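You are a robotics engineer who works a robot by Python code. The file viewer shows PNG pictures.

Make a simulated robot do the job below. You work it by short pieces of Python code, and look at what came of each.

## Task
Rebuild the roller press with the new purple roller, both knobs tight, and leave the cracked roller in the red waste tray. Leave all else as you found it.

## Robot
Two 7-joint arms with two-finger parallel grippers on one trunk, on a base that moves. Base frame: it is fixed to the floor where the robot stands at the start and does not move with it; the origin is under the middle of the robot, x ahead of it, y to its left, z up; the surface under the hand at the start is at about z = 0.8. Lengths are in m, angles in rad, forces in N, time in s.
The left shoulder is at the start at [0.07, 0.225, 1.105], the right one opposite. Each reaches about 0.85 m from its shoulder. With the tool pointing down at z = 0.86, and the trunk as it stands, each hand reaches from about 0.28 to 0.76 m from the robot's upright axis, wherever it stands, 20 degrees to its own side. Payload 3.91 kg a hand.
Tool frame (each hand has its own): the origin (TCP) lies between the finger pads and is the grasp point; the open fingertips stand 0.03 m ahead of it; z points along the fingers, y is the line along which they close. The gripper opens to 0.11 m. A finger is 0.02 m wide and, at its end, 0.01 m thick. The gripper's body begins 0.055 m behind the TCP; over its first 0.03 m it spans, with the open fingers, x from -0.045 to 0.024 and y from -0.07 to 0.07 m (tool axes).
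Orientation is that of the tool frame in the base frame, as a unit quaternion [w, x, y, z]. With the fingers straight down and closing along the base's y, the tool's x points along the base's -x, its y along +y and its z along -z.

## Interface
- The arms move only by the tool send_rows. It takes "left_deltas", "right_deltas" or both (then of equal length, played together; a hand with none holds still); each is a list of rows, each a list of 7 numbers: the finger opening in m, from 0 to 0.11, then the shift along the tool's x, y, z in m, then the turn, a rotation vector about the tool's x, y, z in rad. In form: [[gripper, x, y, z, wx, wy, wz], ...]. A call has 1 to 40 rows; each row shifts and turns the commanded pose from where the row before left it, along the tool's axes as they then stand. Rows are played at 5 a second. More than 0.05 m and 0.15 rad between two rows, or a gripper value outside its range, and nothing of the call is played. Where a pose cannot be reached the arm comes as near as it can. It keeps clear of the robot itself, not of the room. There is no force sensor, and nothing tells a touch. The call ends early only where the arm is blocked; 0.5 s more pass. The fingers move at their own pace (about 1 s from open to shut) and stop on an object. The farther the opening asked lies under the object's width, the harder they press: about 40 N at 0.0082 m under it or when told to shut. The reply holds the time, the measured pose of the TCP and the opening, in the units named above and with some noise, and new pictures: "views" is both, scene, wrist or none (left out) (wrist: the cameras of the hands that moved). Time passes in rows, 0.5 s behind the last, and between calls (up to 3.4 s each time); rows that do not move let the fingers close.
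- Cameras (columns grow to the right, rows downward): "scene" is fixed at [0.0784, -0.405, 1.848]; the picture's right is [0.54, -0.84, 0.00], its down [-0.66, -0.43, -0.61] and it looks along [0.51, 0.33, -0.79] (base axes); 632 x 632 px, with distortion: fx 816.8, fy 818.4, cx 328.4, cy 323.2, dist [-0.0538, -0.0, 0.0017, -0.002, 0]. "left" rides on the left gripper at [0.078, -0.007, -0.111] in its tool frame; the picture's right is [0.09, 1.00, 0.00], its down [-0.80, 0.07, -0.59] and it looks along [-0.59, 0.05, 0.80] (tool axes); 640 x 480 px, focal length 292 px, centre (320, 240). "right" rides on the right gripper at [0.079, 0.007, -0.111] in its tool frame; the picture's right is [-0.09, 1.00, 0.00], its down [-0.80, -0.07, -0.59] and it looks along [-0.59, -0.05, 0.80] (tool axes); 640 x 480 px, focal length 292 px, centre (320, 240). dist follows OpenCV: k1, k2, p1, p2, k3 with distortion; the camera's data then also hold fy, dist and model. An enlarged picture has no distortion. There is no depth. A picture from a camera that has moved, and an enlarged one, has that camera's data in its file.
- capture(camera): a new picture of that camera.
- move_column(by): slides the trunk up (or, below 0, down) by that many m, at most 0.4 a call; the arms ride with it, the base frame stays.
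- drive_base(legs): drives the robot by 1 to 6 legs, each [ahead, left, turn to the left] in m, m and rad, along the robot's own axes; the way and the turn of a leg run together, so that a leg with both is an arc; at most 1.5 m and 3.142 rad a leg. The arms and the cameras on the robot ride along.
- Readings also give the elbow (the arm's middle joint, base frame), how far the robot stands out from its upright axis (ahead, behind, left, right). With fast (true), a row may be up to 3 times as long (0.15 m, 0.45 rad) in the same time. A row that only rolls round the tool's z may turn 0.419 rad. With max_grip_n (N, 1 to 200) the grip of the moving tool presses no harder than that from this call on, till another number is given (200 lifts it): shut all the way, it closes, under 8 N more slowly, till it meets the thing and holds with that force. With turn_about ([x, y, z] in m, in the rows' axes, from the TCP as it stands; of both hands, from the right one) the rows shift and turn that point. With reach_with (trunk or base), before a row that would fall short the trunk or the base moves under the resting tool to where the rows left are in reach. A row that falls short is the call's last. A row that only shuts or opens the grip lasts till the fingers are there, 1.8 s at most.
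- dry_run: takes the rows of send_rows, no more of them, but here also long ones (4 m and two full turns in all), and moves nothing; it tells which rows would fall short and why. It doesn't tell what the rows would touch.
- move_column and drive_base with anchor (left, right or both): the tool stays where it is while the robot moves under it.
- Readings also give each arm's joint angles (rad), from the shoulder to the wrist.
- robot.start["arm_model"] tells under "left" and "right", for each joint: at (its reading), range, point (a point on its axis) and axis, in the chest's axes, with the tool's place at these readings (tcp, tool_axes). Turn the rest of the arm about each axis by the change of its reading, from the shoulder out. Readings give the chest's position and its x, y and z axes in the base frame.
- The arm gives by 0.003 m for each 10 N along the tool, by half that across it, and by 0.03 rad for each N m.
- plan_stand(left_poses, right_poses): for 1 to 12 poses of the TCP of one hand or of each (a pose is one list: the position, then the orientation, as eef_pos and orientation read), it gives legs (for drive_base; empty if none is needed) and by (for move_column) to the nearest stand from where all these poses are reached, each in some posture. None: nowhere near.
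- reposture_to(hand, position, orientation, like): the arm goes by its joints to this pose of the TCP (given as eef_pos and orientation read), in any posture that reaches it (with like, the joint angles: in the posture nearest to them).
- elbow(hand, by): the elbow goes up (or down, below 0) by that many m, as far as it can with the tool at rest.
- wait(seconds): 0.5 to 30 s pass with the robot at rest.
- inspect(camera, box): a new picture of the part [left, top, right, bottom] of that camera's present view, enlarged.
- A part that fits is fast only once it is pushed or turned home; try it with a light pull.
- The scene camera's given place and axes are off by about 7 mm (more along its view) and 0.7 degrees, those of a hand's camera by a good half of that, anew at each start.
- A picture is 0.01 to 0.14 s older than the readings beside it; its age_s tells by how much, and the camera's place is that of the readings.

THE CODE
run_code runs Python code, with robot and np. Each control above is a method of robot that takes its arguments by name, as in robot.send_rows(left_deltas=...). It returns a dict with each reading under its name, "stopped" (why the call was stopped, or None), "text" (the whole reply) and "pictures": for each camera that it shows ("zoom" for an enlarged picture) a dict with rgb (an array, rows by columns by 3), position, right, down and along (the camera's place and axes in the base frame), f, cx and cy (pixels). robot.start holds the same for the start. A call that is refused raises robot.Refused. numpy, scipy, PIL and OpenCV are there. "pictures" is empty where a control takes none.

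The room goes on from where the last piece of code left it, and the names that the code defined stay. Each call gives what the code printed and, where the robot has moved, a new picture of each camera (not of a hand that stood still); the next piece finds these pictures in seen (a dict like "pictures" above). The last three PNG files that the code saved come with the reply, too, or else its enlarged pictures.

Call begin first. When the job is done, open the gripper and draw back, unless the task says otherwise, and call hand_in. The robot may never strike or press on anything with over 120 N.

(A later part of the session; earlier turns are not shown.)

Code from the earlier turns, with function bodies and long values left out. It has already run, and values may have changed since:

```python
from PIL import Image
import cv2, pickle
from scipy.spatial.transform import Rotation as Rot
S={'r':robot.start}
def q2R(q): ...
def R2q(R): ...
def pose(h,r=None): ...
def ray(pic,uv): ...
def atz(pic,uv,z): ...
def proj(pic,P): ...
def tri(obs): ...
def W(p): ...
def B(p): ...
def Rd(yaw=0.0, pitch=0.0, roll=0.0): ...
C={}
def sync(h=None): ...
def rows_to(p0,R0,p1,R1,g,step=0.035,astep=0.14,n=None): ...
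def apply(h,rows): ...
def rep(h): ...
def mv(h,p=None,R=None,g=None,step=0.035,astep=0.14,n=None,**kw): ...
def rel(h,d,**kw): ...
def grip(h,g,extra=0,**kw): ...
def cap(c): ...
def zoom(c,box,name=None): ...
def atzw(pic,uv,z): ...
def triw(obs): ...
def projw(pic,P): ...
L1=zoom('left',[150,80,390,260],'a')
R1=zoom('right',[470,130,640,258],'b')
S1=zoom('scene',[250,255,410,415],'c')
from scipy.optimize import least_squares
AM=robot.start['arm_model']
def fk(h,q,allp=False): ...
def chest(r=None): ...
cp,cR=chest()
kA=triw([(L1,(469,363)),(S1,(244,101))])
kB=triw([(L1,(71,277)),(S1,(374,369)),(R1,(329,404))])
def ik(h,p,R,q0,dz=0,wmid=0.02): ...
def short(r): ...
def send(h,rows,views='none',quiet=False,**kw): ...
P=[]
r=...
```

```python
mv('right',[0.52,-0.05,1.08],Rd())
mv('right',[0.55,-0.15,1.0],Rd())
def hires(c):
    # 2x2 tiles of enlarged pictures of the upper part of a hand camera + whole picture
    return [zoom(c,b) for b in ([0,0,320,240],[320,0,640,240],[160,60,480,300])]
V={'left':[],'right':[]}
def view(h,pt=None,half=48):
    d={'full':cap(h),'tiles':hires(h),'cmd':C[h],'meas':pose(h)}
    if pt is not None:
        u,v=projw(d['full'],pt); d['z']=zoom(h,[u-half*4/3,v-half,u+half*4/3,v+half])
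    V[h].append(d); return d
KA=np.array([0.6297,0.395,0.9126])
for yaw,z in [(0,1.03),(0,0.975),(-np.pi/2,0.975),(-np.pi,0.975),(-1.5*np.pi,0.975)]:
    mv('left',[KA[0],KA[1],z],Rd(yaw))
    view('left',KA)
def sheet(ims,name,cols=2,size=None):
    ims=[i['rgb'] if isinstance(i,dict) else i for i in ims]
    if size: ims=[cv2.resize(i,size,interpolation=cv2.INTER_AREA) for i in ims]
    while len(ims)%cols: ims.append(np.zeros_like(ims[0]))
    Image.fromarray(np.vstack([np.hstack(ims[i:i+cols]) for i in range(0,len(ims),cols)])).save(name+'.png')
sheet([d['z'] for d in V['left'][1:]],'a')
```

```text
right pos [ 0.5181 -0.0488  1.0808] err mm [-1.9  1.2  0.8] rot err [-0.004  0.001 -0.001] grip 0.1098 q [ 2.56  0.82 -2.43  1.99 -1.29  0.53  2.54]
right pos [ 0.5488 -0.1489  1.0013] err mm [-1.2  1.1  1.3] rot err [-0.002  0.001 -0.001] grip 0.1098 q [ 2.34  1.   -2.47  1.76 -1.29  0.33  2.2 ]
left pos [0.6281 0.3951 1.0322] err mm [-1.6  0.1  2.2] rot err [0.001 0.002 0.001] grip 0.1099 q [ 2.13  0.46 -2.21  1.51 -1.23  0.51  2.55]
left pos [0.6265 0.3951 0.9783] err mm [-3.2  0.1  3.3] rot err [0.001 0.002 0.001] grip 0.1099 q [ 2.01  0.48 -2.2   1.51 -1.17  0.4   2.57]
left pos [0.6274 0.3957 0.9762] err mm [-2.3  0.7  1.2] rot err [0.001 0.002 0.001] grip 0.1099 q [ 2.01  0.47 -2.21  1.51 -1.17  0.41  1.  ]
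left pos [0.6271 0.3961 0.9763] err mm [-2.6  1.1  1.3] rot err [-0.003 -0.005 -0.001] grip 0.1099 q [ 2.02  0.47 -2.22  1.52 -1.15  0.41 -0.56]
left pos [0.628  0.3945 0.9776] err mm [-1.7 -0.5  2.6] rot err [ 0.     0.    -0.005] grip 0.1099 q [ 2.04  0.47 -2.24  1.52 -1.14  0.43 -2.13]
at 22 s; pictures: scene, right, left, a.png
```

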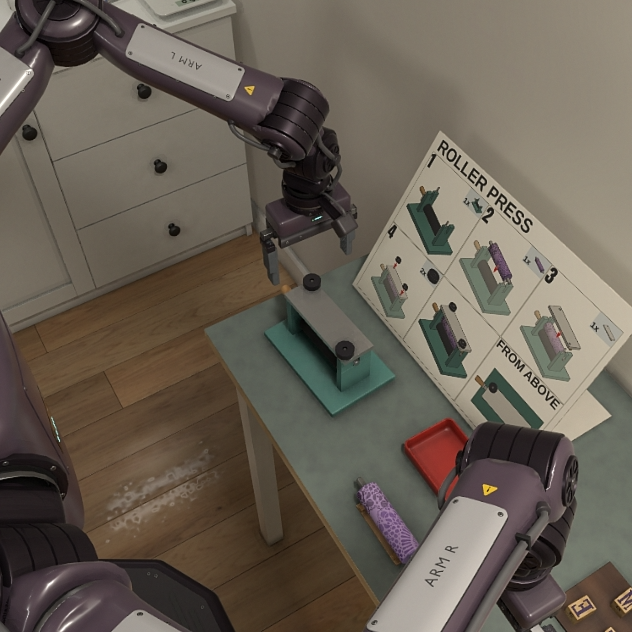

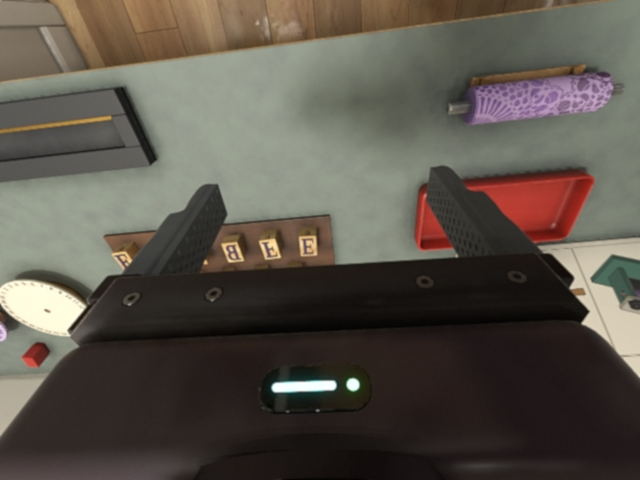

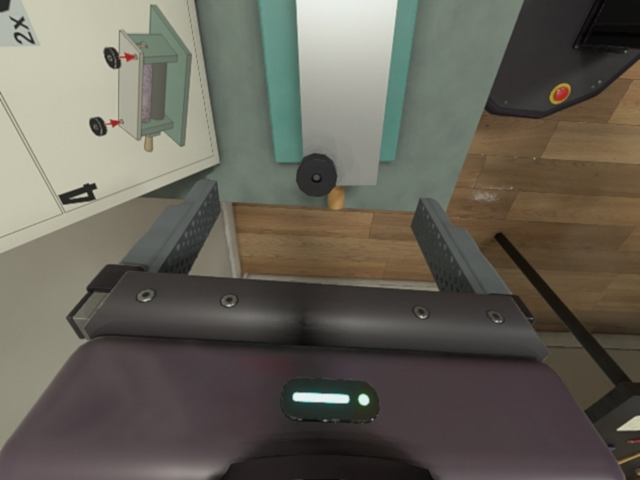

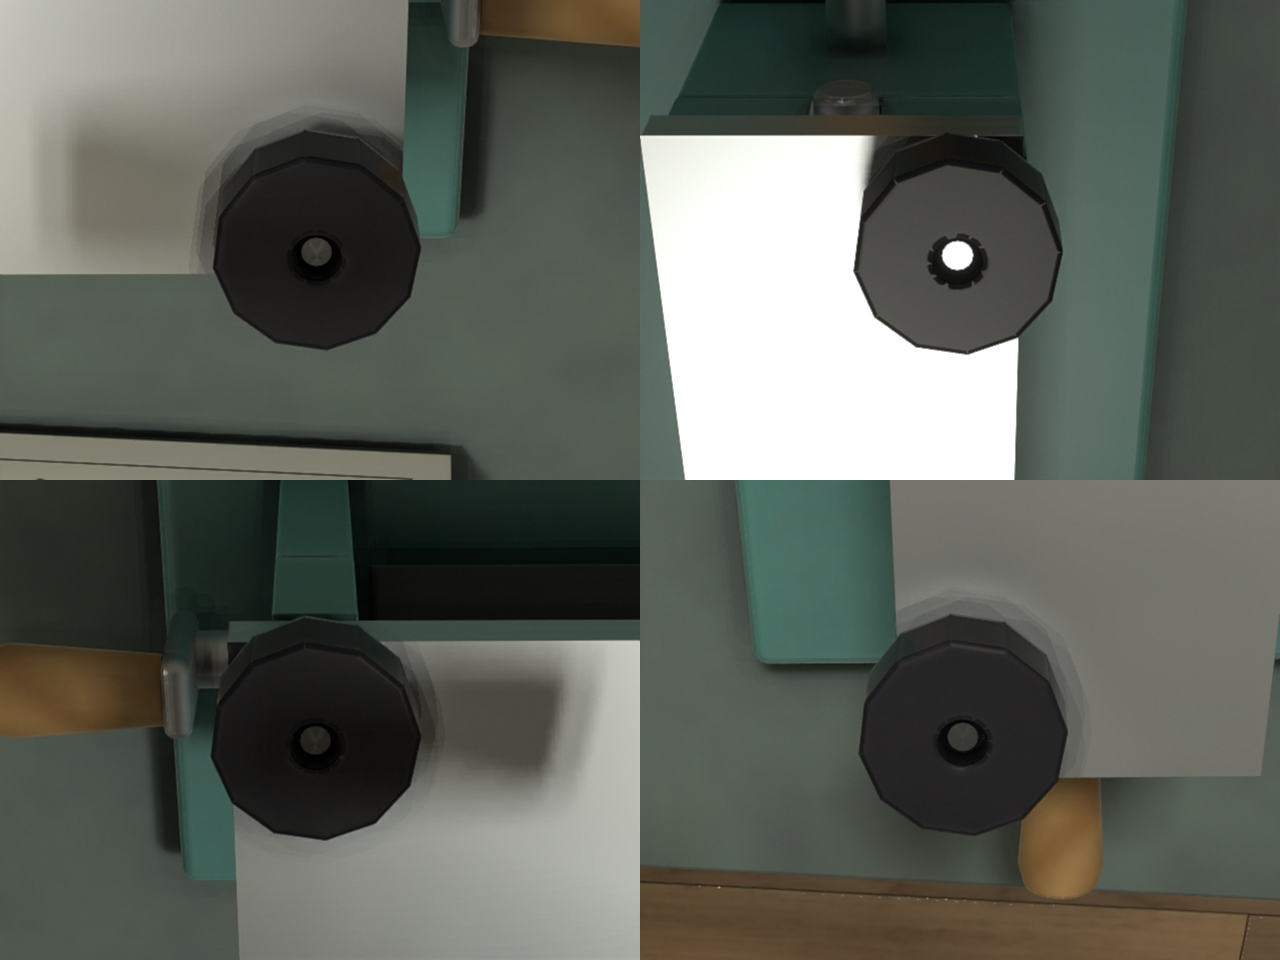

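```python
KB=np.array([0.607,0.263,0.912])
mv('left',[0.60,0.36,1.03],Rd(-np.pi)); view('left',KA)
mv('left',[0.60,0.33,1.03],Rd(-np.pi/2)); view('left',KB)
mv('left',[KB[0],KB[1],0.975],Rd(-np.pi/2)); view('left',KB)
mv('left',[KB[0],KB[1],0.975],Rd(0)); view('left',KB)
mv('left',[0.56,0.33,1.0],Rd(0,0.45)); view('left',KA)
mv('left',[0.58,0.40,1.02],Rd(0,0.2,-0.4)); view('left',KB)
mv('left',[0.58,0.28,1.02],Rd(0,0.1,0.35)); view('left',KA)
mv('left',[0.58,0.33,1.05],Rd(0)); view('left',KA)
sheet([d['full'] for d in V['left'][5:]],'a',cols=3)
```

```text
left pos [0.5978 0.3613 1.0322] err mm [-2.2  1.3  2.2] rot err [-0.     0.002  0.001] grip 0.1099 q [ 2.11  0.47 -2.1   1.63 -1.27  0.46 -0.48]
left pos [0.5967 0.3294 1.0306] err mm [-3.3 -0.6  0.6] rot err [-0.001  0.003 -0.003] grip 0.1099 q [ 2.1   0.39 -2.09  1.6  -1.25  0.48  1.15]
left pos [0.6041 0.2638 0.9792] err mm [-2.9  0.8  4.2] rot err [-0.    -0.    -0.003] grip 0.1099 q [ 1.95  0.21 -2.07  1.47 -1.19  0.41  1.24]
left pos [0.6046 0.2639 0.9787] err mm [-2.4  0.9  3.7] rot err [-0.001  0.006 -0.005] grip 0.1099 q [ 1.87  0.23 -1.96  1.44 -1.3   0.33  2.76]
left pos [0.5579 0.329  1.0015] err mm [-2.1 -1.   1.5] rot err [-0.003  0.002 -0.002] grip 0.1099 q [ 1.94  0.62 -1.91  2.1  -1.26 -0.25  3.02]
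left pos [0.5777 0.4002 1.0227] err mm [-2.3  0.2  2.7] rot err [-0.002 -0.003 -0.005] grip 0.1099 q [ 1.9   1.06 -1.85  1.94 -1.07  0.25  2.48]
left pos [0.5782 0.281  1.0223] err mm [-1.8  1.   2.3] rot err [-0.001 -0.    -0.004] grip 0.1099 q [ 2.11  0.02 -2.12  1.52 -1.43  0.4   2.92]
left pos [0.5778 0.3307 1.0527] err mm [-2.2  0.7  2.7] rot err [ 0.    -0.002 -0.001] grip 0.1099 q [ 2.19  0.42 -2.11  1.7  -1.23  0.52  2.79]
at 37 s; pictures: scene, left, a.png
```

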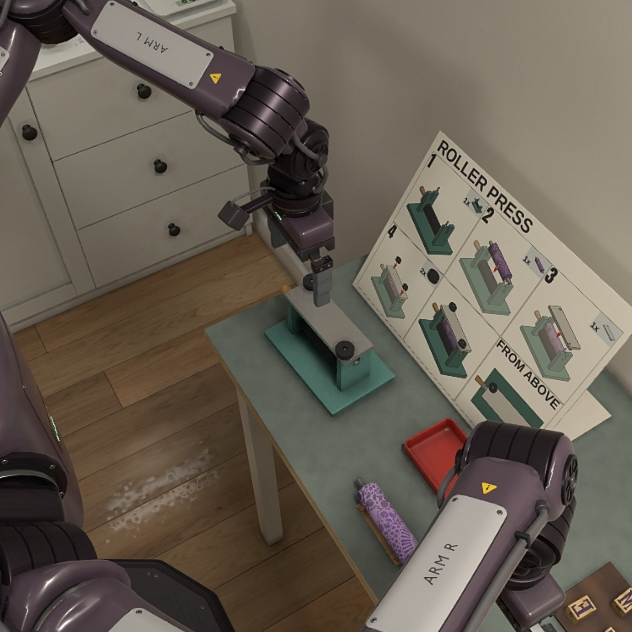

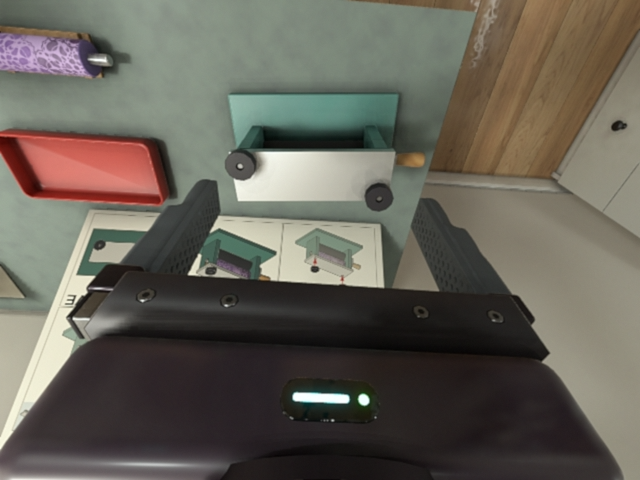

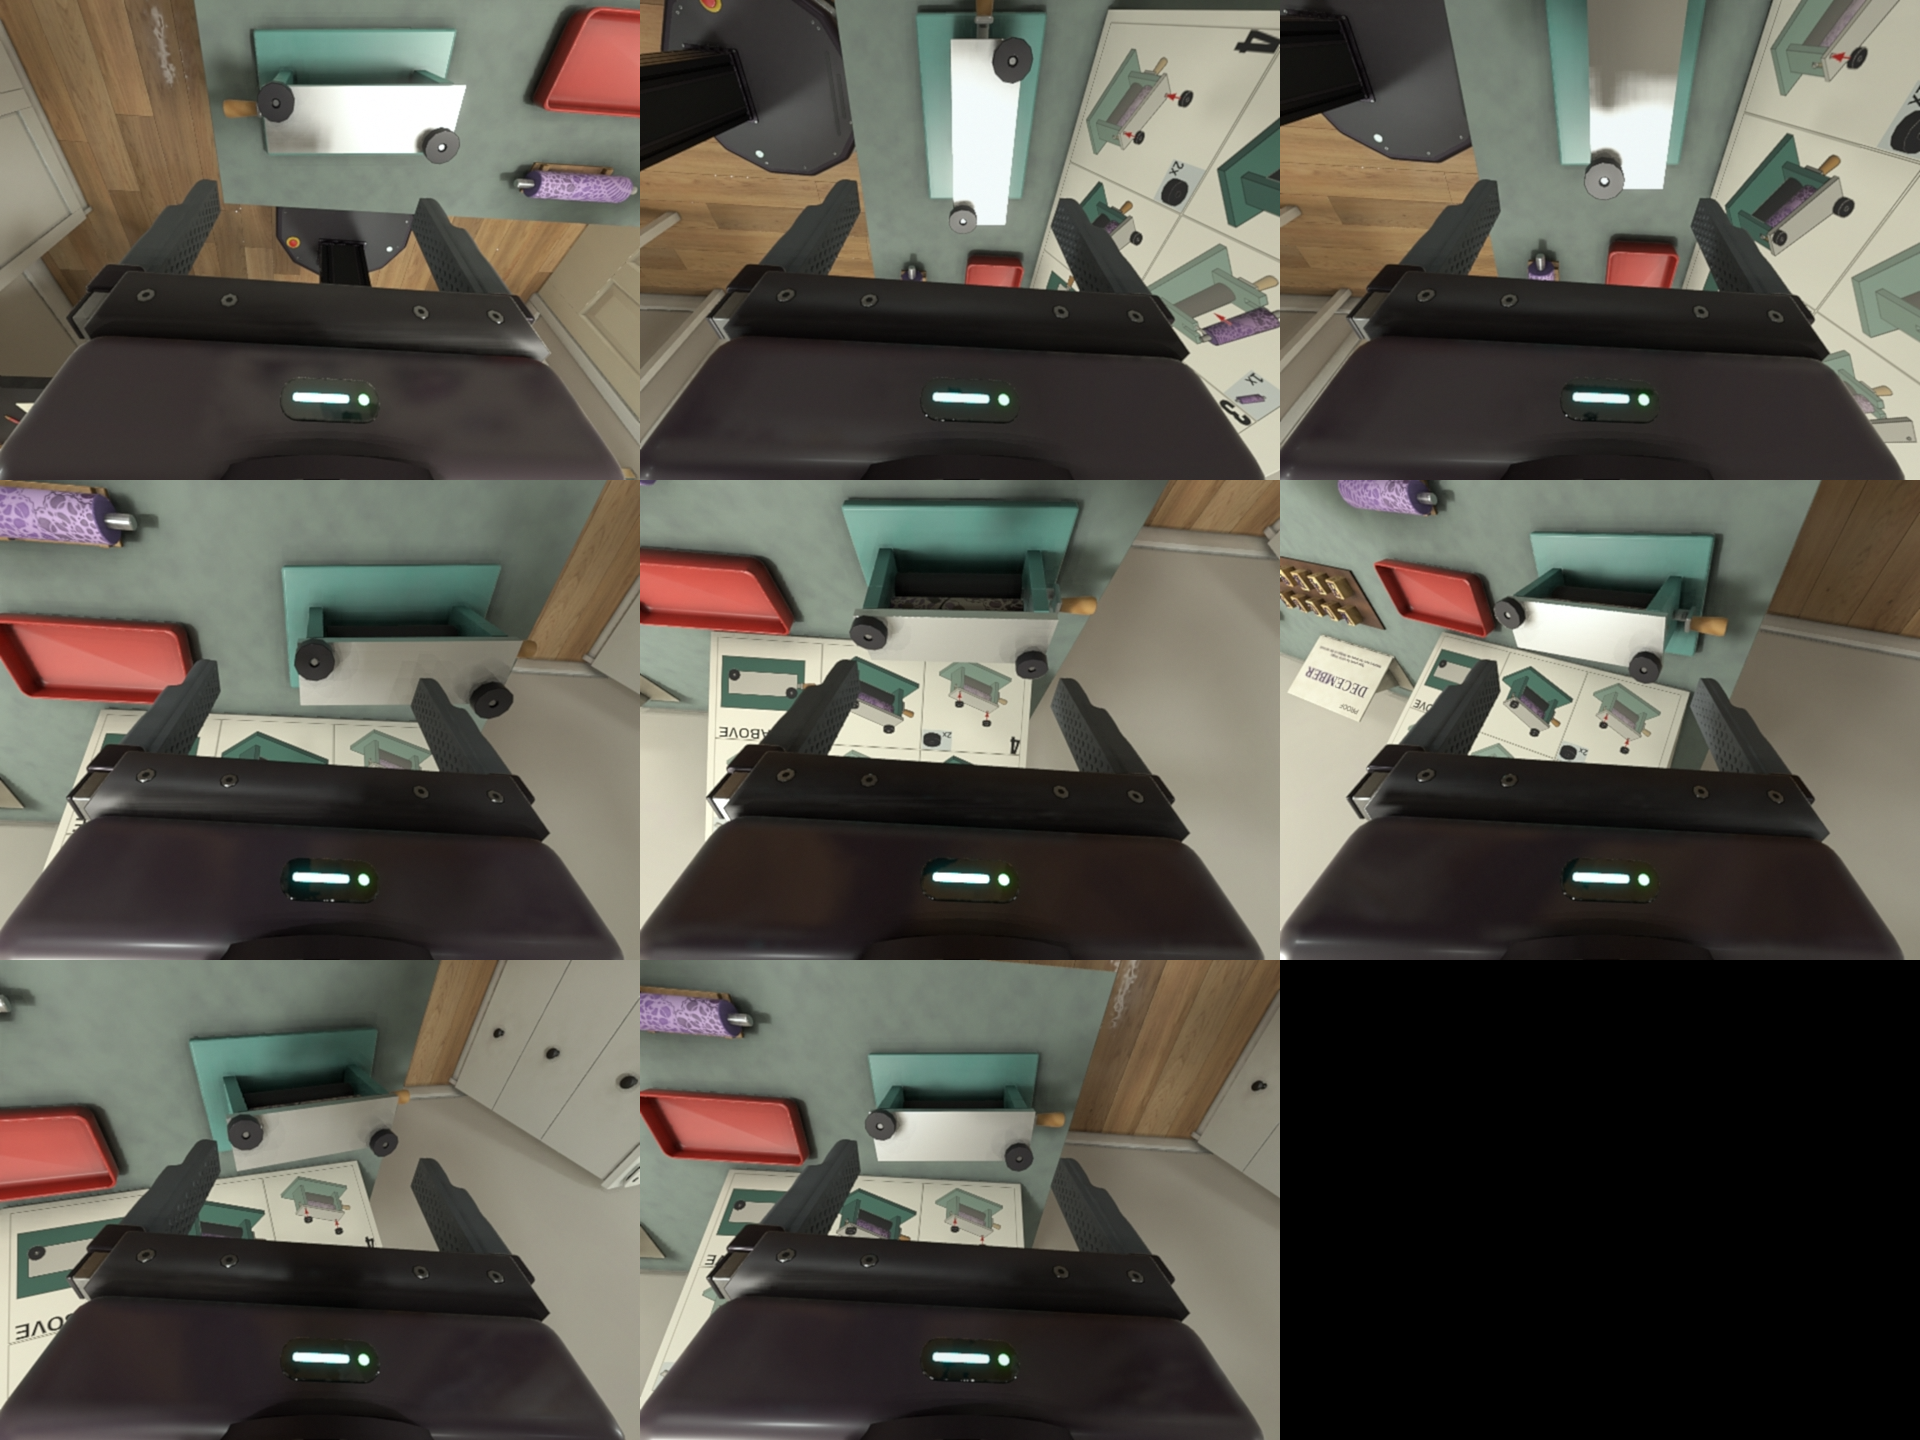

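```python
from scipy.sparse import lil_matrix
def camR(pic):
    M=np.array([pic['right'],pic['down'],pic['along']]).T
    U,_,Vt=np.linalg.svd(M); return U@Vt
print({k:v for k,v in V['left'][0]['tiles'][1].items() if k!='rgb'})
print({k:v for k,v in V['left'][0]['full'].items() if k!='rgb'})
gm={}
m=np.full((480,640),255,np.uint8); cv2.fillPoly(m,[np.array([(0,480),(0,420),(55,310),(90,258),(125,255),(160,200),(200,172),(225,175),(226,215),(198,268),(435,283),(405,228),(415,190),(440,192),(480,228),(520,285),(560,340),(640,440),(640,480)])],0); gm['left']=m
m=np.full((480,640),255,np.uint8); cv2.fillPoly(m,[np.array([(0,480),(0,420),(62,335),(95,270),(120,265),(160,208),(200,178),(225,178),(234,215),(210,265),(450,250),(420,200),(425,160),(455,160),(492,190),(545,248),(580,270),(640,360),(640,480)])],0); gm['right']=m
sift=cv2.SIFT_create(nfeatures=2500,contrastThreshold=0.02)
def feats(h,d):
    X=[];D=[]
    for t in d['tiles'][:2]+([d['tiles'][2]] if 0 else []):
        g=cv2.cvtColor(t['rgb'],cv2.COLOR_RGB2GRAY)
        kp,de=sift.detectAndCompute(g,None)
        if de is None: continue
        uv=np.array([k.pt for k in kp])+0.25
        x=np.c_[(uv[:,0]-t['cx'])/t['f'],(uv[:,1]-t['cy'])/t['f']]
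        f=d['full']; px=(x*f['f']+[f['cx'],f['cy']]).astype(int).clip([0,0],[639,479])
        ok=gm[h][px[:,1],px[:,0]]>0
        X.append(x[ok]); D.append(de[ok])
    return np.vstack(X),np.vstack(D)
def calib(h,views):
    F=[feats(h,d) for d in views]; print([len(f[0]) for f in F])
    cams=[(np.array(d['full']['position']),camR(d['full'])) for d in views]
    par={}
    def find(a):
        while par.setdefault(a,a)!=a: a=par[a]
        return a
    bf=cv2.BFMatcher()
    for i in range(len(views)):
        for j in range(i+1,len(views)):
            ms=[a for a,b in bf.knnMatch(F[i][1],F[j][1],k=2) if a.distance<0.7*b.distance]
            for a in ms:
                d1=cams[i][1]@np.r_[F[i][0][a.queryIdx],1]; d2=cams[j][1]@np.r_[F[j][0][a.trainIdx],1]
                d1/=np.linalg.norm(d1); d2/=np.linalg.norm(d2); b=cams[j][0]-cams[i][0]
                s=np.linalg.lstsq(np.c_[d1,-d2],b,rcond=None)[0]
                e=np.linalg.norm(d1*s[0]-d2*s[1]-b)
                if s.min()>0.1 and s.max()<2 and e/s.mean()<0.03: par[find((i,a.queryIdx))]=find((j,a.trainIdx))
    T={}
    for a in list(par): T.setdefault(find(a),[]).append(a)
    pts=[];obs=[]
    for t in T.values():
        if len(t)<3 or len({a[0] for a in t})<len(t): continue
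        A=np.zeros((3,3));b=np.zeros(3)
        for i,k in t:
            d=cams[i][1]@np.r_[F[i][0][k],1]; d/=np.linalg.norm(d); M=np.eye(3)-np.outer(d,d); A+=M; b+=M@cams[i][0]
        if np.linalg.eigvalsh(A)[0]<2e-3: continue
        P=np.linalg.solve(A,b)
        ee=[]
        for i,k in t:
            c=cams[i][1].T@(P-cams[i][0]); ee.append(np.linalg.norm(c[:2]/c[2]-F[i][0][k]) if c[2]>0.05 else 9)
        if max(ee)>0.03: continue
        for i,k in t: obs.append((i,len(pts),*F[i][0][k]))
        pts.append(P)
    return cams,np.array(pts),np.array(obs)
def ba(cams,pts,obs,sig=0.0012):
    nv=len(cams); vi=obs[:,0].astype(int); pi=obs[:,1].astype(int); xy=obs[:,2:]
    c0=np.array([c[0] for c in cams]); R0=np.array([c[1] for c in cams])
    def unpack(x):
        m=x[:6]; dv=x[6:6+6*nv].reshape(nv,6); P=x[6+6*nv:].reshape(-1,3)
        Rv=Rot.from_rotvec(dv[:,3:]).as_matrix()@R0
        cc=c0+dv[:,:3]+Rv@m[:3]; Rc=Rv@Rot.from_rotvec(m[3:]).as_matrix()
        return m,dv,P,cc,Rc
    def f(x):
        m,dv,P,cc,Rc=unpack(x)
        c=np.einsum('nji,nj->ni',Rc[vi],P[pi]-cc[vi])
        e=(c[:,:2]/c[:,2:]-xy)/sig
        n=np.sqrt((e**2).sum(1,keepdims=True)); e=e*np.sqrt(np.log1p(n**2/2)*2)/np.maximum(n,1e-9)
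        return np.r_[e.ravel(),(dv/[.0007,.0007,.0007,.002,.002,.002]).ravel(),m/[.003,.003,.003,.007,.007,.007]]
    x0=np.r_[np.zeros(6+6*nv),pts.ravel()]
    no=len(obs); sp=lil_matrix((2*no+6*nv+6,len(x0)),dtype=int)
    for k in range(no):
        for a in (0,1):
            sp[2*k+a,:6]=1; sp[2*k+a,6+6*vi[k]:12+6*vi[k]]=1; sp[2*k+a,6+6*nv+3*pi[k]:9+6*nv+3*pi[k]]=1
    for k in range(6*nv): sp[2*no+k,6+k]=1
    for k in range(6): sp[2*no+6*nv+k,k]=1
    from scipy.optimize._numdiff import approx_derivative,group_columns
    from scipy.sparse.linalg import spsolve
    import scipy.sparse as ss
    sp=sp.tocsr(); gr=group_columns(sp); x=x0; lam=1e-3; cost=(f(x)**2).sum()
    for it in range(60):
        J=ss.csr_matrix(approx_derivative(f,x,sparsity=(sp,gr),abs_step=1e-7,method='2-point')); H=(J.T@J).tocsc(); g=J.T@f(x)
        while True:
            dx=-spsolve(H+lam*ss.diags(H.diagonal()).tocsc()*1e-3,g); c2=(f(x+dx)**2).sum()
            if c2<cost or lam>1e6: break
            lam*=10
        done=cost-c2<1e-3; x=x+dx; cost=c2; lam/=5
        if done: break
    m,dv,P,cc,Rc=unpack(x)
    c=np.einsum('nji,nj->ni',Rc[vi],P[pi]-cc[vi]); e=np.linalg.norm(c[:,:2]/c[:,2:]-xy,axis=1)*292
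    print('it',it,'median px',np.median(e),'n',no,'per view',np.bincount(vi,minlength=nv))
    cov=np.array([spsolve(H,np.eye(len(x))[k])[k] for k in range(6)])
    print('mount',m,'sd',np.sqrt(cov)); print(np.round(dv*1000,1))
    return m,cc,Rc,P
import time; t0=time.time()
cams,pts,obs=calib('left',V['left']); print(len(pts),len(obs))
mL,ccL,RcL,PL=ba(cams,pts,obs); print(time.time()-t0)
```

```text
{'position': array([0.669 , 0.0855, 1.1444]), 'right': array([0.3899, 0.9208, 0.0011]), 'down': array([ 0.7408, -0.3144,  0.5937]), 'along': array([ 0.5471, -0.2307, -0.8047]), 'f': 584.6, 'cx': 0.0, 'cy': 480.0, 'age_s': 0.084}
{'position': array([0.669 , 0.0855, 1.1444]), 'right': array([0.3899, 0.9208, 0.0011]), 'down': array([ 0.7408, -0.3144,  0.5937]), 'along': array([ 0.5471, -0.2307, -0.8047]), 'f': 292.3, 'cx': 320.0, 'cy': 240.0, 'age_s': 0.084}
[442, 315, 560, 406, 478, 743, 628, 610, 654, 484, 1323, 386, 779]
122 423
it 44 median px 0.1332562103081441 n 423 per view [46 29 33  4 44  4 60 36 28 36 39 24 40]
mount [-0.0006 -0.0001 -0.0053 -0.0007  0.0059 -0.0031] sd [0.0004 0.0009 0.0014 0.0014 0.0017 0.0021]
[[-1.3 -0.4 -0.4  0.9  0.6  0.1]
 [-0.2  0.6  0.4 -0.6  0.6 -1.3]
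 [-0.2 -0.3  0.3 -0.1  0.  -0.5]
 [ 0.2  0.6 -0.7  1.3 -0.5 -0.1]
 [-0.3 -0.7 -0.7 -0.6  0.4 -1.6]
 [ 0.  -0.2 -0.2 -0.3 -0.4  0.1]
 [ 0.5 -0.2  0.4 -1.3 -0.6  0.4]
 [-0.5  0.1  0.1 -0.2 -0.4 -0.1]
 [-0.1  0.   0.   1.1 -0.1  1.1]
 [ 0.6  0.2  0.4 -1.  -0.9  0.8]
 [ 0.5  0.7  0.7 -0.2 -0.6  0.2]
 [-0.3 -0.5  0.1 -0.1  0.1  0.5]
 [ 0.9 -0.1 -0.5 -0.9  0.3  1.3]]
9.472203969955444
at 37 s; pictures: none, as the robot has not moved
```

```python
MNT={'left':mL,'right':np.zeros(6)}
def setcam(pic,c,R):
    q=dict(pic); q['position']=c; q['right'],q['down'],q['along']=R.T; return q
def fix(h,pic):
    m=MNT[h]; R=camR(pic); return setcam(pic,np.array(pic['position'])+R@m[:3],R@Rot.from_rotvec(m[3:]).as_matrix())
def vz(i,key='z',h='left',cc=None,Rc=None):
    cc=ccL if h=='left' else ccR; Rc=RcL if h=='left' else RcR
    p=V[h][i][key] if isinstance(key,str) else V[h][i]['tiles'][key]
    return setcam(p,cc[i],Rc[i])
ob=[(1,(316.5,251.5)),(2,(317.5,254.5)),(3,(315.5,260.5)),(4,(322.5,256.5))]
print('stud tip A',triw([(vz(i),uv) for i,uv in ob]), triw([(fix('left',V['left'][i]['z']),uv) for i,uv in ob]))
ob=[(1,(317.5,253)),(2,(318,258)),(3,(316,262)),(4,(323.5,258))]
ims=[]
for i in range(13):
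    ims.append(V['left'][i]['z'])
sheet(ims[5:9],'a'); sheet(ims[9:13],'b')
f1=zoom('left',[160,160,260,235]); f2=zoom('left',[390,180,490,255]); sheet([f1,f2],'c')
```

```text
stud tip A (array([0.6292, 0.395 , 0.9131]), array([0.0005, 0.0006, 0.0014, 0.0005])) (array([0.6292, 0.3951, 0.9138]), array([0.0009, 0.0001, 0.0005, 0.0003]))
at 37 s; pictures: a.png, b.png, c.png
```

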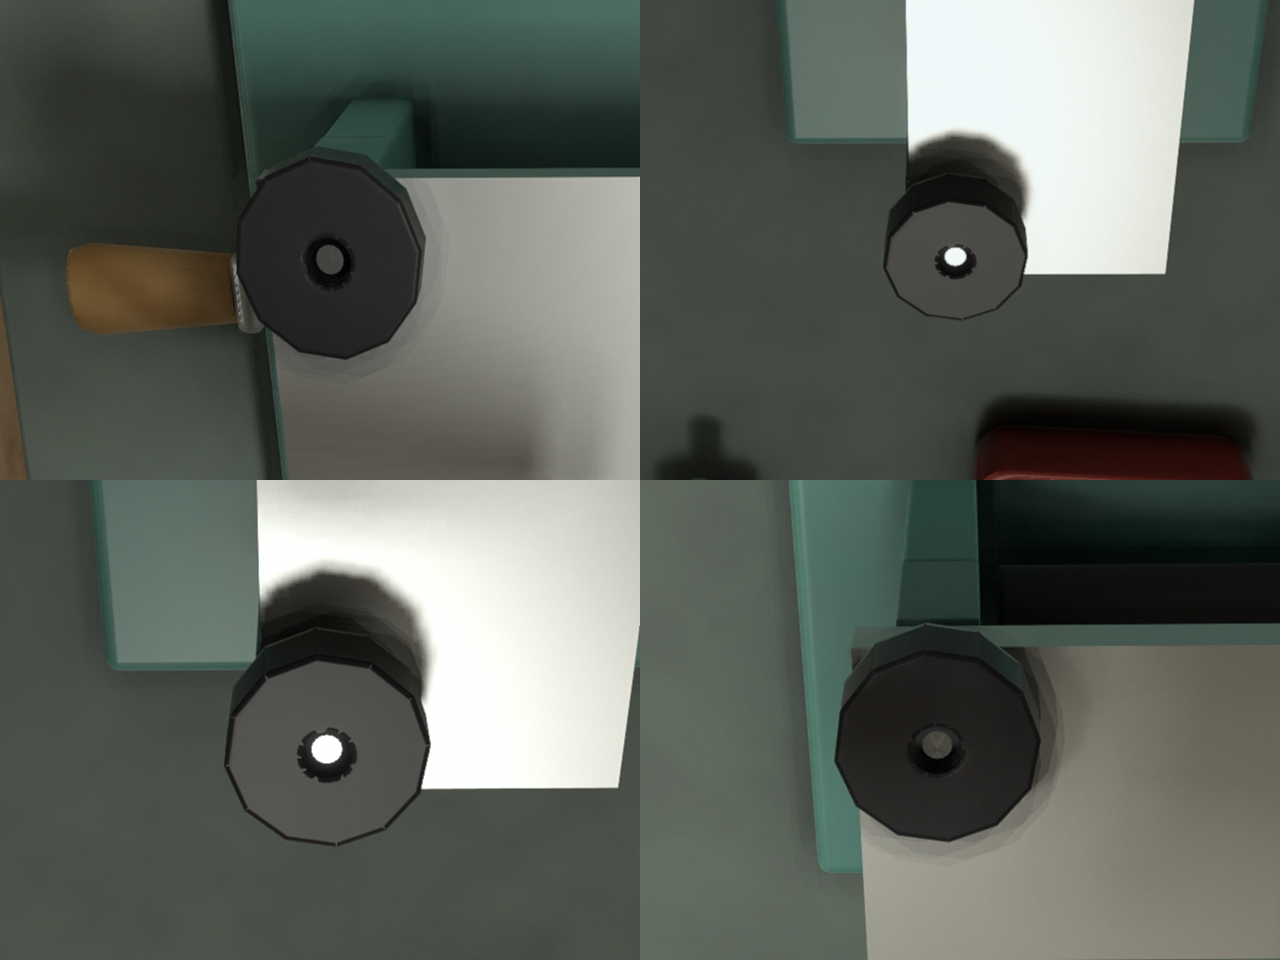

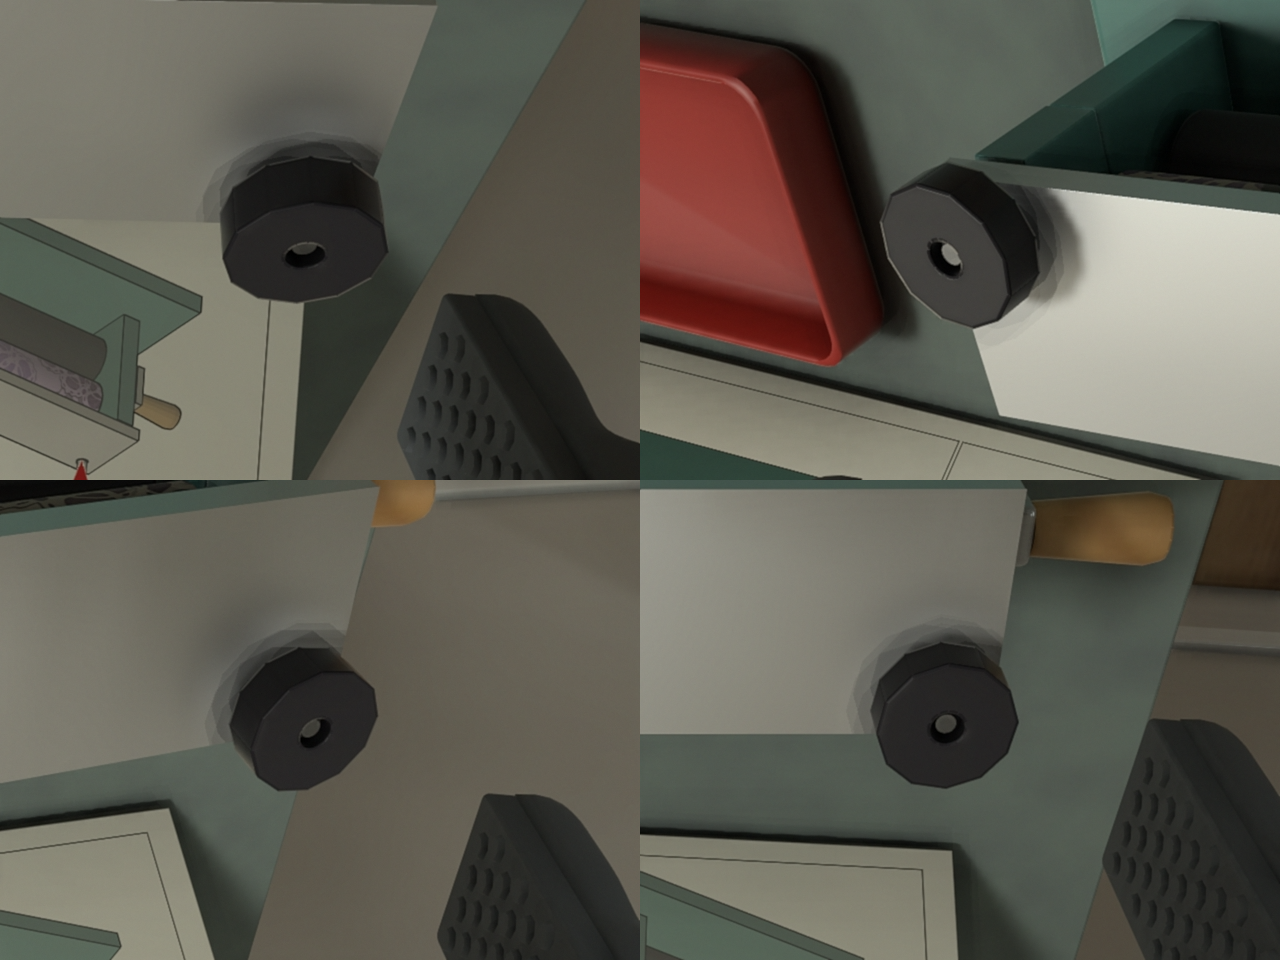

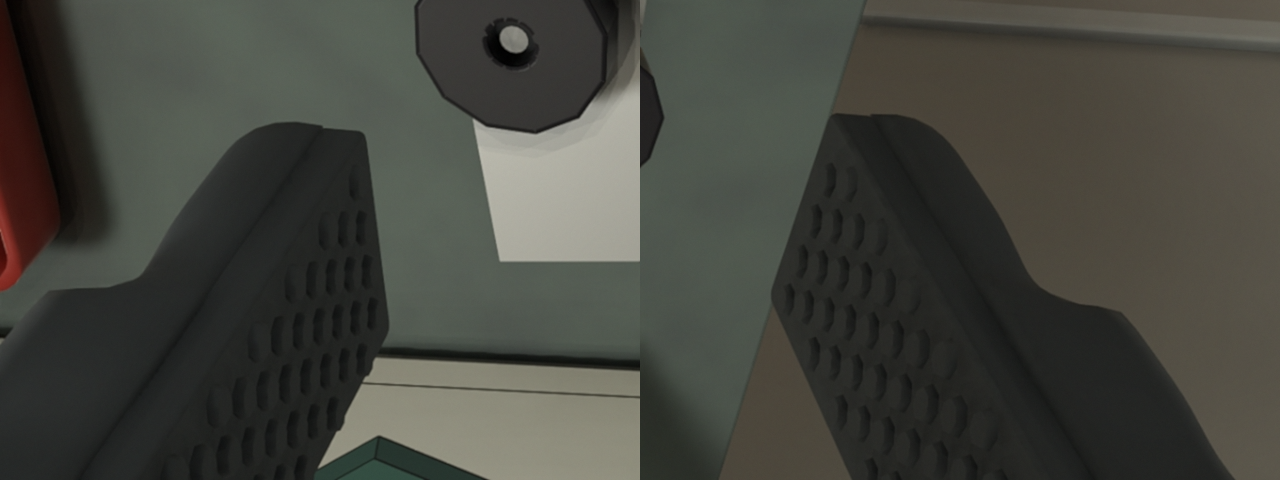

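```python
p,R=pose('left')
for pic,uv,y in [(f1,(365,131),-.055),(f1,(389,333),-.055),(f2,(193,114),.055),(f2,(131,298),.055)]:
    for pc in (pic,fix('left',pic)):
        o,d=ray(pc,uv); o=R.T@(o-p); d=R.T@d; print(o+d*(y-o[1])/d[1],end=' ')
    print()
def T(ob,h='left'):
    a=triw([(vz(i,h=h),uv) for i,uv in ob]); b=triw([(fix(h,V[h][i]['z']),uv) for i,uv in ob]); print(a[0],np.round(a[1]*1000,1),b[0],np.round(b[1]*1000,1)); return a[0]
print('stud A');SA=T([(1,(316.5,251.5)),(2,(317.5,254.5)),(3,(315.5,260.5)),(4,(322.5,256.5)),(5,(329.5,260)),(9,(304,247)),(11,(311,247)),(12,(305.5,243))])
print('stud B');SB=T([(6,(315.5,256)),(7,(326.5,268.5)),(8,(297,264.5)),(10,(311.5,253.5))])
print('top A');TA=T([(1,(317.5,253)),(2,(318,258.5)),(3,(316,262)),(4,(323.5,258.5)),(5,(328.5,259)),(9,(305,253)),(11,(314.5,251)),(12,(306,245))])
print('plate far-right');T([(6,(525,273.5)),(7,(618.5,307.5)),(10,(360,415))])
print('plate near-left');T([(4,(621,296)),(9,(436,6)),(11,(378,7)),(12,(386,9)),(2,(11,135))][:4])
print('knob A vertices'); 
for uv in [(307,156),(361,168),(403,203),(420,248),(409,296),(375,333),(327,349),(275,340),(232,307),(214,260),(223,212),(257,173)]:
    d=atzw(vz(1),uv,TA[2])-TA; print(round(np.hypot(*d[:2]),4),round(np.degrees(np.arctan2(d[1],d[0])),1),end='; ')
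print('\nknob B')
for uv in [(319,177),(373,186),(413,218),(430,265),(419,313),(385,349),(336,365),(283,358),(245,330),(226,285),(233,236),(267,197)]:
    d=atzw(vz(7),uv,TA[2])-SB; print(round(np.hypot(*d[:2]),4),round(np.degrees(np.arctan2(d[1],d[0])),1),end='; ')
print('\nknob A vertical edge',triw([(vz(9),(311,156)),(vz(1),(306,131))]),triw([(vz(9),(311,202)),(vz(1),(307,156))]))
```

```text
[ 0.0094 -0.055   0.027 ] [ 0.0122 -0.055   0.0229] 
[-0.0092 -0.055   0.0264] [-0.0065 -0.055   0.0226] 
[0.0051 0.055  0.0346] [0.0086 0.055  0.0302] 
[-0.0146  0.055   0.0349] [-0.011   0.055   0.0302] 
stud A
[0.6295 0.3947 0.9129] [0.3 0.4 1.8 0.1 0.8 0.4 0.4 1.1] [0.6293 0.3947 0.9128] [0.5 0.1 1.  1.1 0.6 0.7 0.4 1.2]
stud B
[0.6081 0.2605 0.9129] [0.3 0.5 0.5 0.3] [0.608  0.2604 0.9125] [1.  0.7 0.9 0.7]
top A
[0.6295 0.3947 0.9139] [0.5 0.5 1.7 0.2 1.  0.6 0.3 1.1] [0.6294 0.3947 0.9138] [0.3 0.  0.9 0.9 0.8 0.5 0.6 1.3]
plate far-right
[0.6513 0.2535 0.9018] [0.1 0.1 0.1] [0.651  0.2532 0.9013] [0.6 0.9 0.7]
plate near-left
[0.586  0.4019 0.9012] [0.5 0.3 0.4 0.7] [0.5857 0.4021 0.9011] [1.4 0.6 0.1 0.9]
knob A vertices
0.014 -169.4; 0.0136 160.9; 0.0135 129.6; 0.0137 100.8; 0.0137 70.6; 0.0138 40.3; 0.0139 10.7; 0.0137 -20.1; 0.0137 -52.5; 0.0138 -83.1; 0.0139 -112.2; 0.014 -141.3; 
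knob B
0.0137 100.7; 0.0137 70.8; 0.0136 41.4; 0.0136 11.1; 0.0136 -19.3; 0.0137 -49.3; 0.0137 -79.8; 0.014 -111.1; 0.014 -139.1; 0.0138 -168.9; 0.0138 161.3; 0.0136 131.4; 
knob A vertical edge (array([0.6155, 0.3919, 0.9058]), array([0., 0.])) (array([0.6154, 0.3917, 0.9153]), array([0.0004, 0.0004]))
at 37 s; pictures: none, as the robot has not moved
```

```python
def nrm(pic,uv): return [(uv[0]-pic['cx'])/pic['f'],(uv[1]-pic['cy'])/pic['f']]
def ba2(h,cams,pts,obs,tips,sig=0.0012):
    # tips: list of (xy normalized, sign x, sign y); camera nominal pose in tool frame from the views
    d=V[h][-1]; p,R=d['meas']; ct=R.T@(np.array(d['full']['position'])-p); Rt=R.T@camR(d['full'])
    nv=len(cams); vi=obs[:,0].astype(int); pi=obs[:,1].astype(int); xy=obs[:,2:]
    c0=np.array([c[0] for c in cams]); R0=np.array([c[1] for c in cams])
    def unpack(x):
        m=x[:6]; dv=x[8:8+6*nv].reshape(nv,6); P=x[8+6*nv:].reshape(-1,3)
        Rv=Rot.from_rotvec(dv[:,3:]).as_matrix()@R0
        return m,dv,P,c0+dv[:,:3]+Rv@m[:3],Rv@Rot.from_rotvec(m[3:]).as_matrix()
    def tipres(x):
        m=x[:6]; c=ct+Rt@m[:3]; Rc=Rt@Rot.from_rotvec(m[3:]).as_matrix(); out=[]
        for t,sx,y in tips:
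            k=Rc.T@(np.array([sx*x[6],y,x[7]])-c); out+=list((k[:2]/k[2]-t)/0.001)
        return np.r_[out,(x[7]-0.0295)/0.001]
    def f(x):
        m,dv,P,cc,Rc=unpack(x)
        c=np.einsum('nji,nj->ni',Rc[vi],P[pi]-cc[vi]); e=(c[:,:2]/c[:,2:]-xy)/sig
        n=np.sqrt((e**2).sum(1,keepdims=True)); e=e*np.sqrt(np.log1p(n**2/2)*2)/np.maximum(n,1e-9)
        return np.r_[e.ravel(),(dv/[.0007,.0007,.0007,.002,.002,.002]).ravel(),m/[.003,.003,.003,.007,.007,.007],tipres(x)]
    x=np.r_[np.zeros(6),0.0095,0.03,np.zeros(6*nv),pts.ravel()]
    lam=1e-6; cost=(f(x)**2).sum()
    for it in range(40):
        f0=f(x); J=np.array([(f(x+1e-7*e)-f0)/1e-7 for e in np.eye(len(x))]).T; H=J.T@J; g=J.T@f0
        while True:
            dx=-np.linalg.solve(H+lam*np.diag(np.diag(H)),g); c2=(f(x+dx)**2).sum()
            if c2<cost or lam>1e3: break
            lam*=10
        done=cost-c2<1e-2; x=x+dx; cost=c2; lam/=5
        if done: break
    m,dv,P,cc,Rc=unpack(x)
    c=np.einsum('nji,nj->ni',Rc[vi],P[pi]-cc[vi]); e=np.linalg.norm(c[:,:2]/c[:,2:]-xy,axis=1)*292
    print('it',it,'median px',np.median(e),'mount',m,'tip',x[6:8],'sd',np.sqrt(np.diag(np.linalg.inv(H))[:8])); print('tipres',tipres(x)); print('dv rms',np.sqrt((dv**2).mean(0))*1000)
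    return m,cc,Rc,P
man=[[(1,(316.5,251.5)),(2,(317.5,254.5)),(3,(315.5,260.5)),(4,(322.5,256.5)),(5,(329.5,260)),(9,(304,247)),(11,(311,247)),(12,(305.5,243))],
[(6,(315.5,256)),(7,(326.5,268.5)),(8,(297,264.5)),(10,(311.5,253.5))],
[(1,(317.5,253)),(2,(318,258.5)),(3,(316,262)),(4,(323.5,258.5)),(5,(328.5,259)),(9,(305,253)),(11,(314.5,251)),(12,(306,245))],
[(6,(525,273.5)),(7,(618.5,307.5)),(10,(360,415))],[(4,(621,296)),(9,(436,6)),(11,(378,7)),(12,(386,9))]]
pts2=list(PL); obs2=list(obs)
for ob in man:
    for i,uv in ob: obs2.append([i,len(pts2)]+nrm(V['left'][i]['z'],uv))
    pts2.append(tri([(vz(i),uv) for i,uv in ob])[0])
tips=[(nrm(f1,(365,131)),1,-.055),(nrm(f1,(389,333)),-1,-.055),(nrm(f2,(193,114)),1,.055),(nrm(f2,(131,298)),-1,.055)]
mL,ccL,RcL,PL2=ba2('left',cams,np.array(pts2),np.array(obs2),tips); MNT['left']=mL
print(B(PL2[-5:]))
print('offset',np.mean([B(d['meas'][0]-d['cmd'][0]) for d in V['left']],0))
```

```text
it 25 median px 0.13250942239503383 mount [ 0.0008 -0.0005 -0.0034  0.0003  0.0053 -0.003 ] tip [0.0096 0.0288] sd [0.0002 0.0005 0.0007 0.0013 0.0011 0.0011 0.0001 0.0008]
tipres [ 0.4571  0.0951  0.9247 -0.8396  0.3367  0.0224  0.2138  0.9356 -0.7093]
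dv rms [0.6833 0.7251 0.3695 1.0802 0.5352 0.9138]
[[0.6294 0.3947 0.9125]
 [0.6085 0.2615 0.9119]
 [0.6295 0.3947 0.9134]
 [0.6519 0.2539 0.9002]
 [0.5863 0.4024 0.9006]]
offset [-0.0024  0.0004  0.0023]
at 37 s; pictures: none, as the robot has not moved
```

```python
C['left']=(C['left'][0]+W([-0.0024,0.0004,0.0023]),C['left'][1])
C['right']=(C['right'][0]+W([-0.0015,0.0011,0.001]),C['right'][1])
KA=np.array([0.6294,0.3947]); KB=np.array([0.6083,0.2610])
print('handle end',triw([(vz(5),(69,288)),(vz(12),(532,48))]))
D=np.radians
def turn_rows(ang,g,dz=0.,per=0.3):
    # ang>0: counter-clockwise seen from above; dz>0 up
    n=max(1,int(np.ceil(abs(ang)/(per if dz==0 else min(per,0.149)))))
    return [[g,0,0,-dz/n,0,0,-ang/n]]*n
BOX=[250,255,410,415]
S0=zoom('scene',BOX)
mv('left',[KA[0],KA[1],0.975],Rd(D(-4.5)),g=0.046)
send('left',turn_rows(D(-300),0.046,per=0.4))
mv('left',[KA[0],KA[1],0.9335],step=0.012)
z=zoom('left',[240,160,400,280],'a'); zoom('scene',BOX,'b')
```

```text
handle end (array([0.6075, 0.4501, 0.8539]), array([0.0002, 0.0002]))
left pos [0.63   0.3972 0.9743] err mm [ 0.6  2.5 -0.7] rot err [-0.004  0.001  0.005] grip 0.0461 q [ 2.    0.47 -2.21  1.5  -1.17  0.41  2.48]
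left pos [0.6303 0.3954 0.9753] err mm [0.9 0.7 0.3] rot err [ 0.003 -0.    -0.004] grip 0.0461 q [ 2.07  0.42 -2.32  1.52 -1.07  0.47 -2.7 ]
left pos [0.6304 0.3952 0.9323] err mm [ 1.   0.5 -1.2] rot err [ 0.004 -0.002 -0.002] grip 0.0461 q [ 1.99  0.42 -2.33  1.5  -1.01  0.41 -2.68]
at 43 s; pictures: scene, left, a.png, b.png
```

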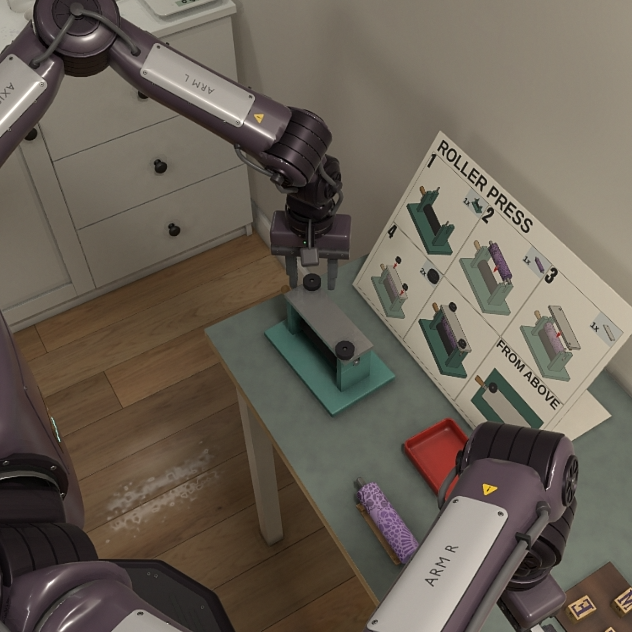

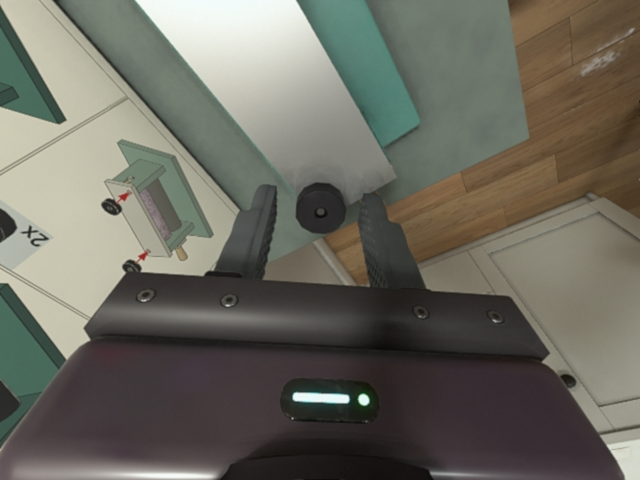

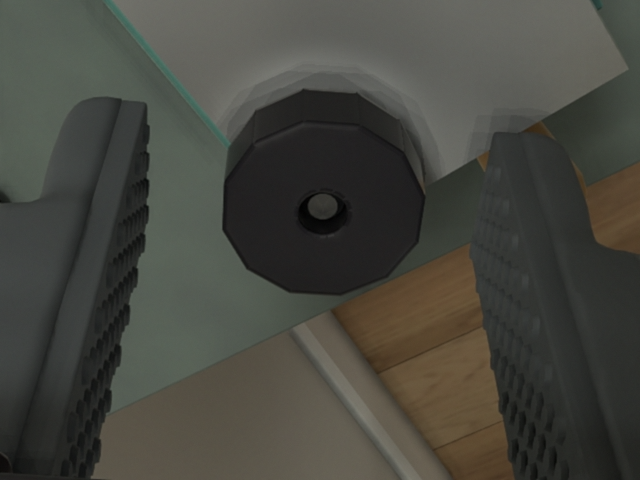

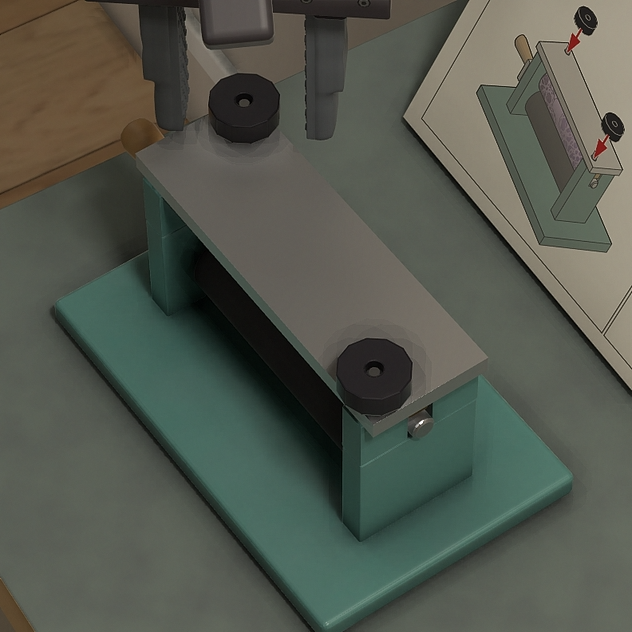

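```python
CT={}
def mkct(h):
    cs=[];Rs=[]
    for d in V[h]:
        p,R=d['meas']; f=fix(h,d['full']); cs.append(R.T@(f['position']-p)); Rs.append(R.T@camR(f))
    CT[h]=(np.mean(cs,0),Rot.from_matrix(Rs).mean().as_matrix()); print(CT[h][0],np.std(cs,0))
mkct('left')
def tcam(h,pic): return setcam(pic,*CT[h])   # picture with camera in tool frame
def ccam(h,pic,ps=None):
    p,R=ps or C[h]; return setcam(pic,p+R@CT[h][0],R@CT[h][1])
zt=tcam('left',z)
vs=[(303,122),(360,124),(405,153),(425,197),(419,243),(389,278),(342,296),(290,292),(246,269),(223,229),(225,182),(254,143)]
for zz in (0.018,0.0195,0.021):
    P=np.array([atz(zt,uv,zz) for uv in vs]); c=P.mean(0); print(c,np.linalg.norm(P-c,axis=1).mean(),np.degrees(np.angle(np.mean(np.exp(12j*np.arctan2(*(P-c)[:,1::-1].T))))/12))
for uv,y in [((147,103),-.023),((494,132),.023)]:
    o,d=ray(zt,uv); print(o+d*(y-o[1])/d[1])
```

```text
[ 0.0807 -0.006  -0.1143] [0.0006 0.0009 0.0009]
[0.0009 0.0022 0.018 ] 0.01362284277957448 14.237903833839532
[-0.      0.0023  0.0195] 0.013777336414325497 14.237903833839535
[-0.0009  0.0024  0.021 ] 0.013931830049076508 14.23790383383954
[ 0.006  -0.023   0.0354]
[0.0134 0.023  0.0205]
at 43 s; pictures: none, as the robot has not moved
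```

```python
def nominal(h):
    cs=[];Rs=[]
    for d in V[h]:
        p,R=d['meas']; f=d['full']; cs.append(R.T@(np.array(f['position'])-p)); Rs.append(R.T@camR(f))
    p,R=pose(h,robot.start); f=robot.start['pictures'][h]
    c0=R.T@(np.array(f['position'])-p); R0=R.T@camR(f)
    print(np.mean(cs,0),c0, Rot.from_matrix(R0.T@Rot.from_matrix(Rs).mean().as_matrix()).as_rotvec())
    return (np.mean(cs,0)+c0)/2, Rot.from_matrix([Rot.from_matrix(Rs).mean().as_matrix(),R0]).mean().as_matrix()
NOM={'left':nominal('left')}
import inspect as _i
src_fix=None
_V=V['left']
fake={'meas':(np.zeros(3),np.eye(3)),'full':setcam(_V[0]['full'],*NOM['left'])}
V['left']=_V+[fake]
tips2=tips+[(nrm(z,(147,103)),1,-.023),(nrm(z,(494,132)),1,.023)]
mL,ccL,RcL,PL2=ba2('left',cams,np.array(pts2),np.array(obs2),tips2); MNT['left']=mL
V['left']=_V
def mkct(h):
    c,R=NOM[h]; m=MNT[h]; CT[h]=(c+R@m[:3],R@Rot.from_rotvec(m[3:]).as_matrix())
mkct('left'); print(CT['left'][0]); print(B(PL2[-5:]))
zt=tcam('left',z)
for zz in (0.018,0.0195,0.021):
    P=np.array([atz(zt,uv,zz) for uv in vs]); c=P.mean(0); print(c,np.linalg.norm(P-c,axis=1).mean())
```

```text
[ 0.0782 -0.0065 -0.1118] [ 0.0782 -0.007  -0.1139] [-0.0003 -0.0019  0.0008]
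Traceback (most recent call last):
  File "code20", line 17, in <module>
    mL,ccL,RcL,PL2=ba2('left',cams,np.array(pts2),np.array(obs2),tips2); MNT['left']=mL
                   ~~~^^^^^^^^^^^^^^^^^^^^^^^^^^^^^^^^^^^^^^^^^^^^^^^^^
  File "code17", line 27, in ba2
    dx=-np.linalg.solve(H+lam*np.diag(np.diag(H)),g); c2=(f(x+dx)**2).sum()
        ~~~~~~~~~~~~~~~^^^^^^^^^^^^^^^^^^^^^^^^^^^^^
numpy.linalg.LinAlgError: Singular matrix
at 43 s; pictures: none, as the robot has not moved
```

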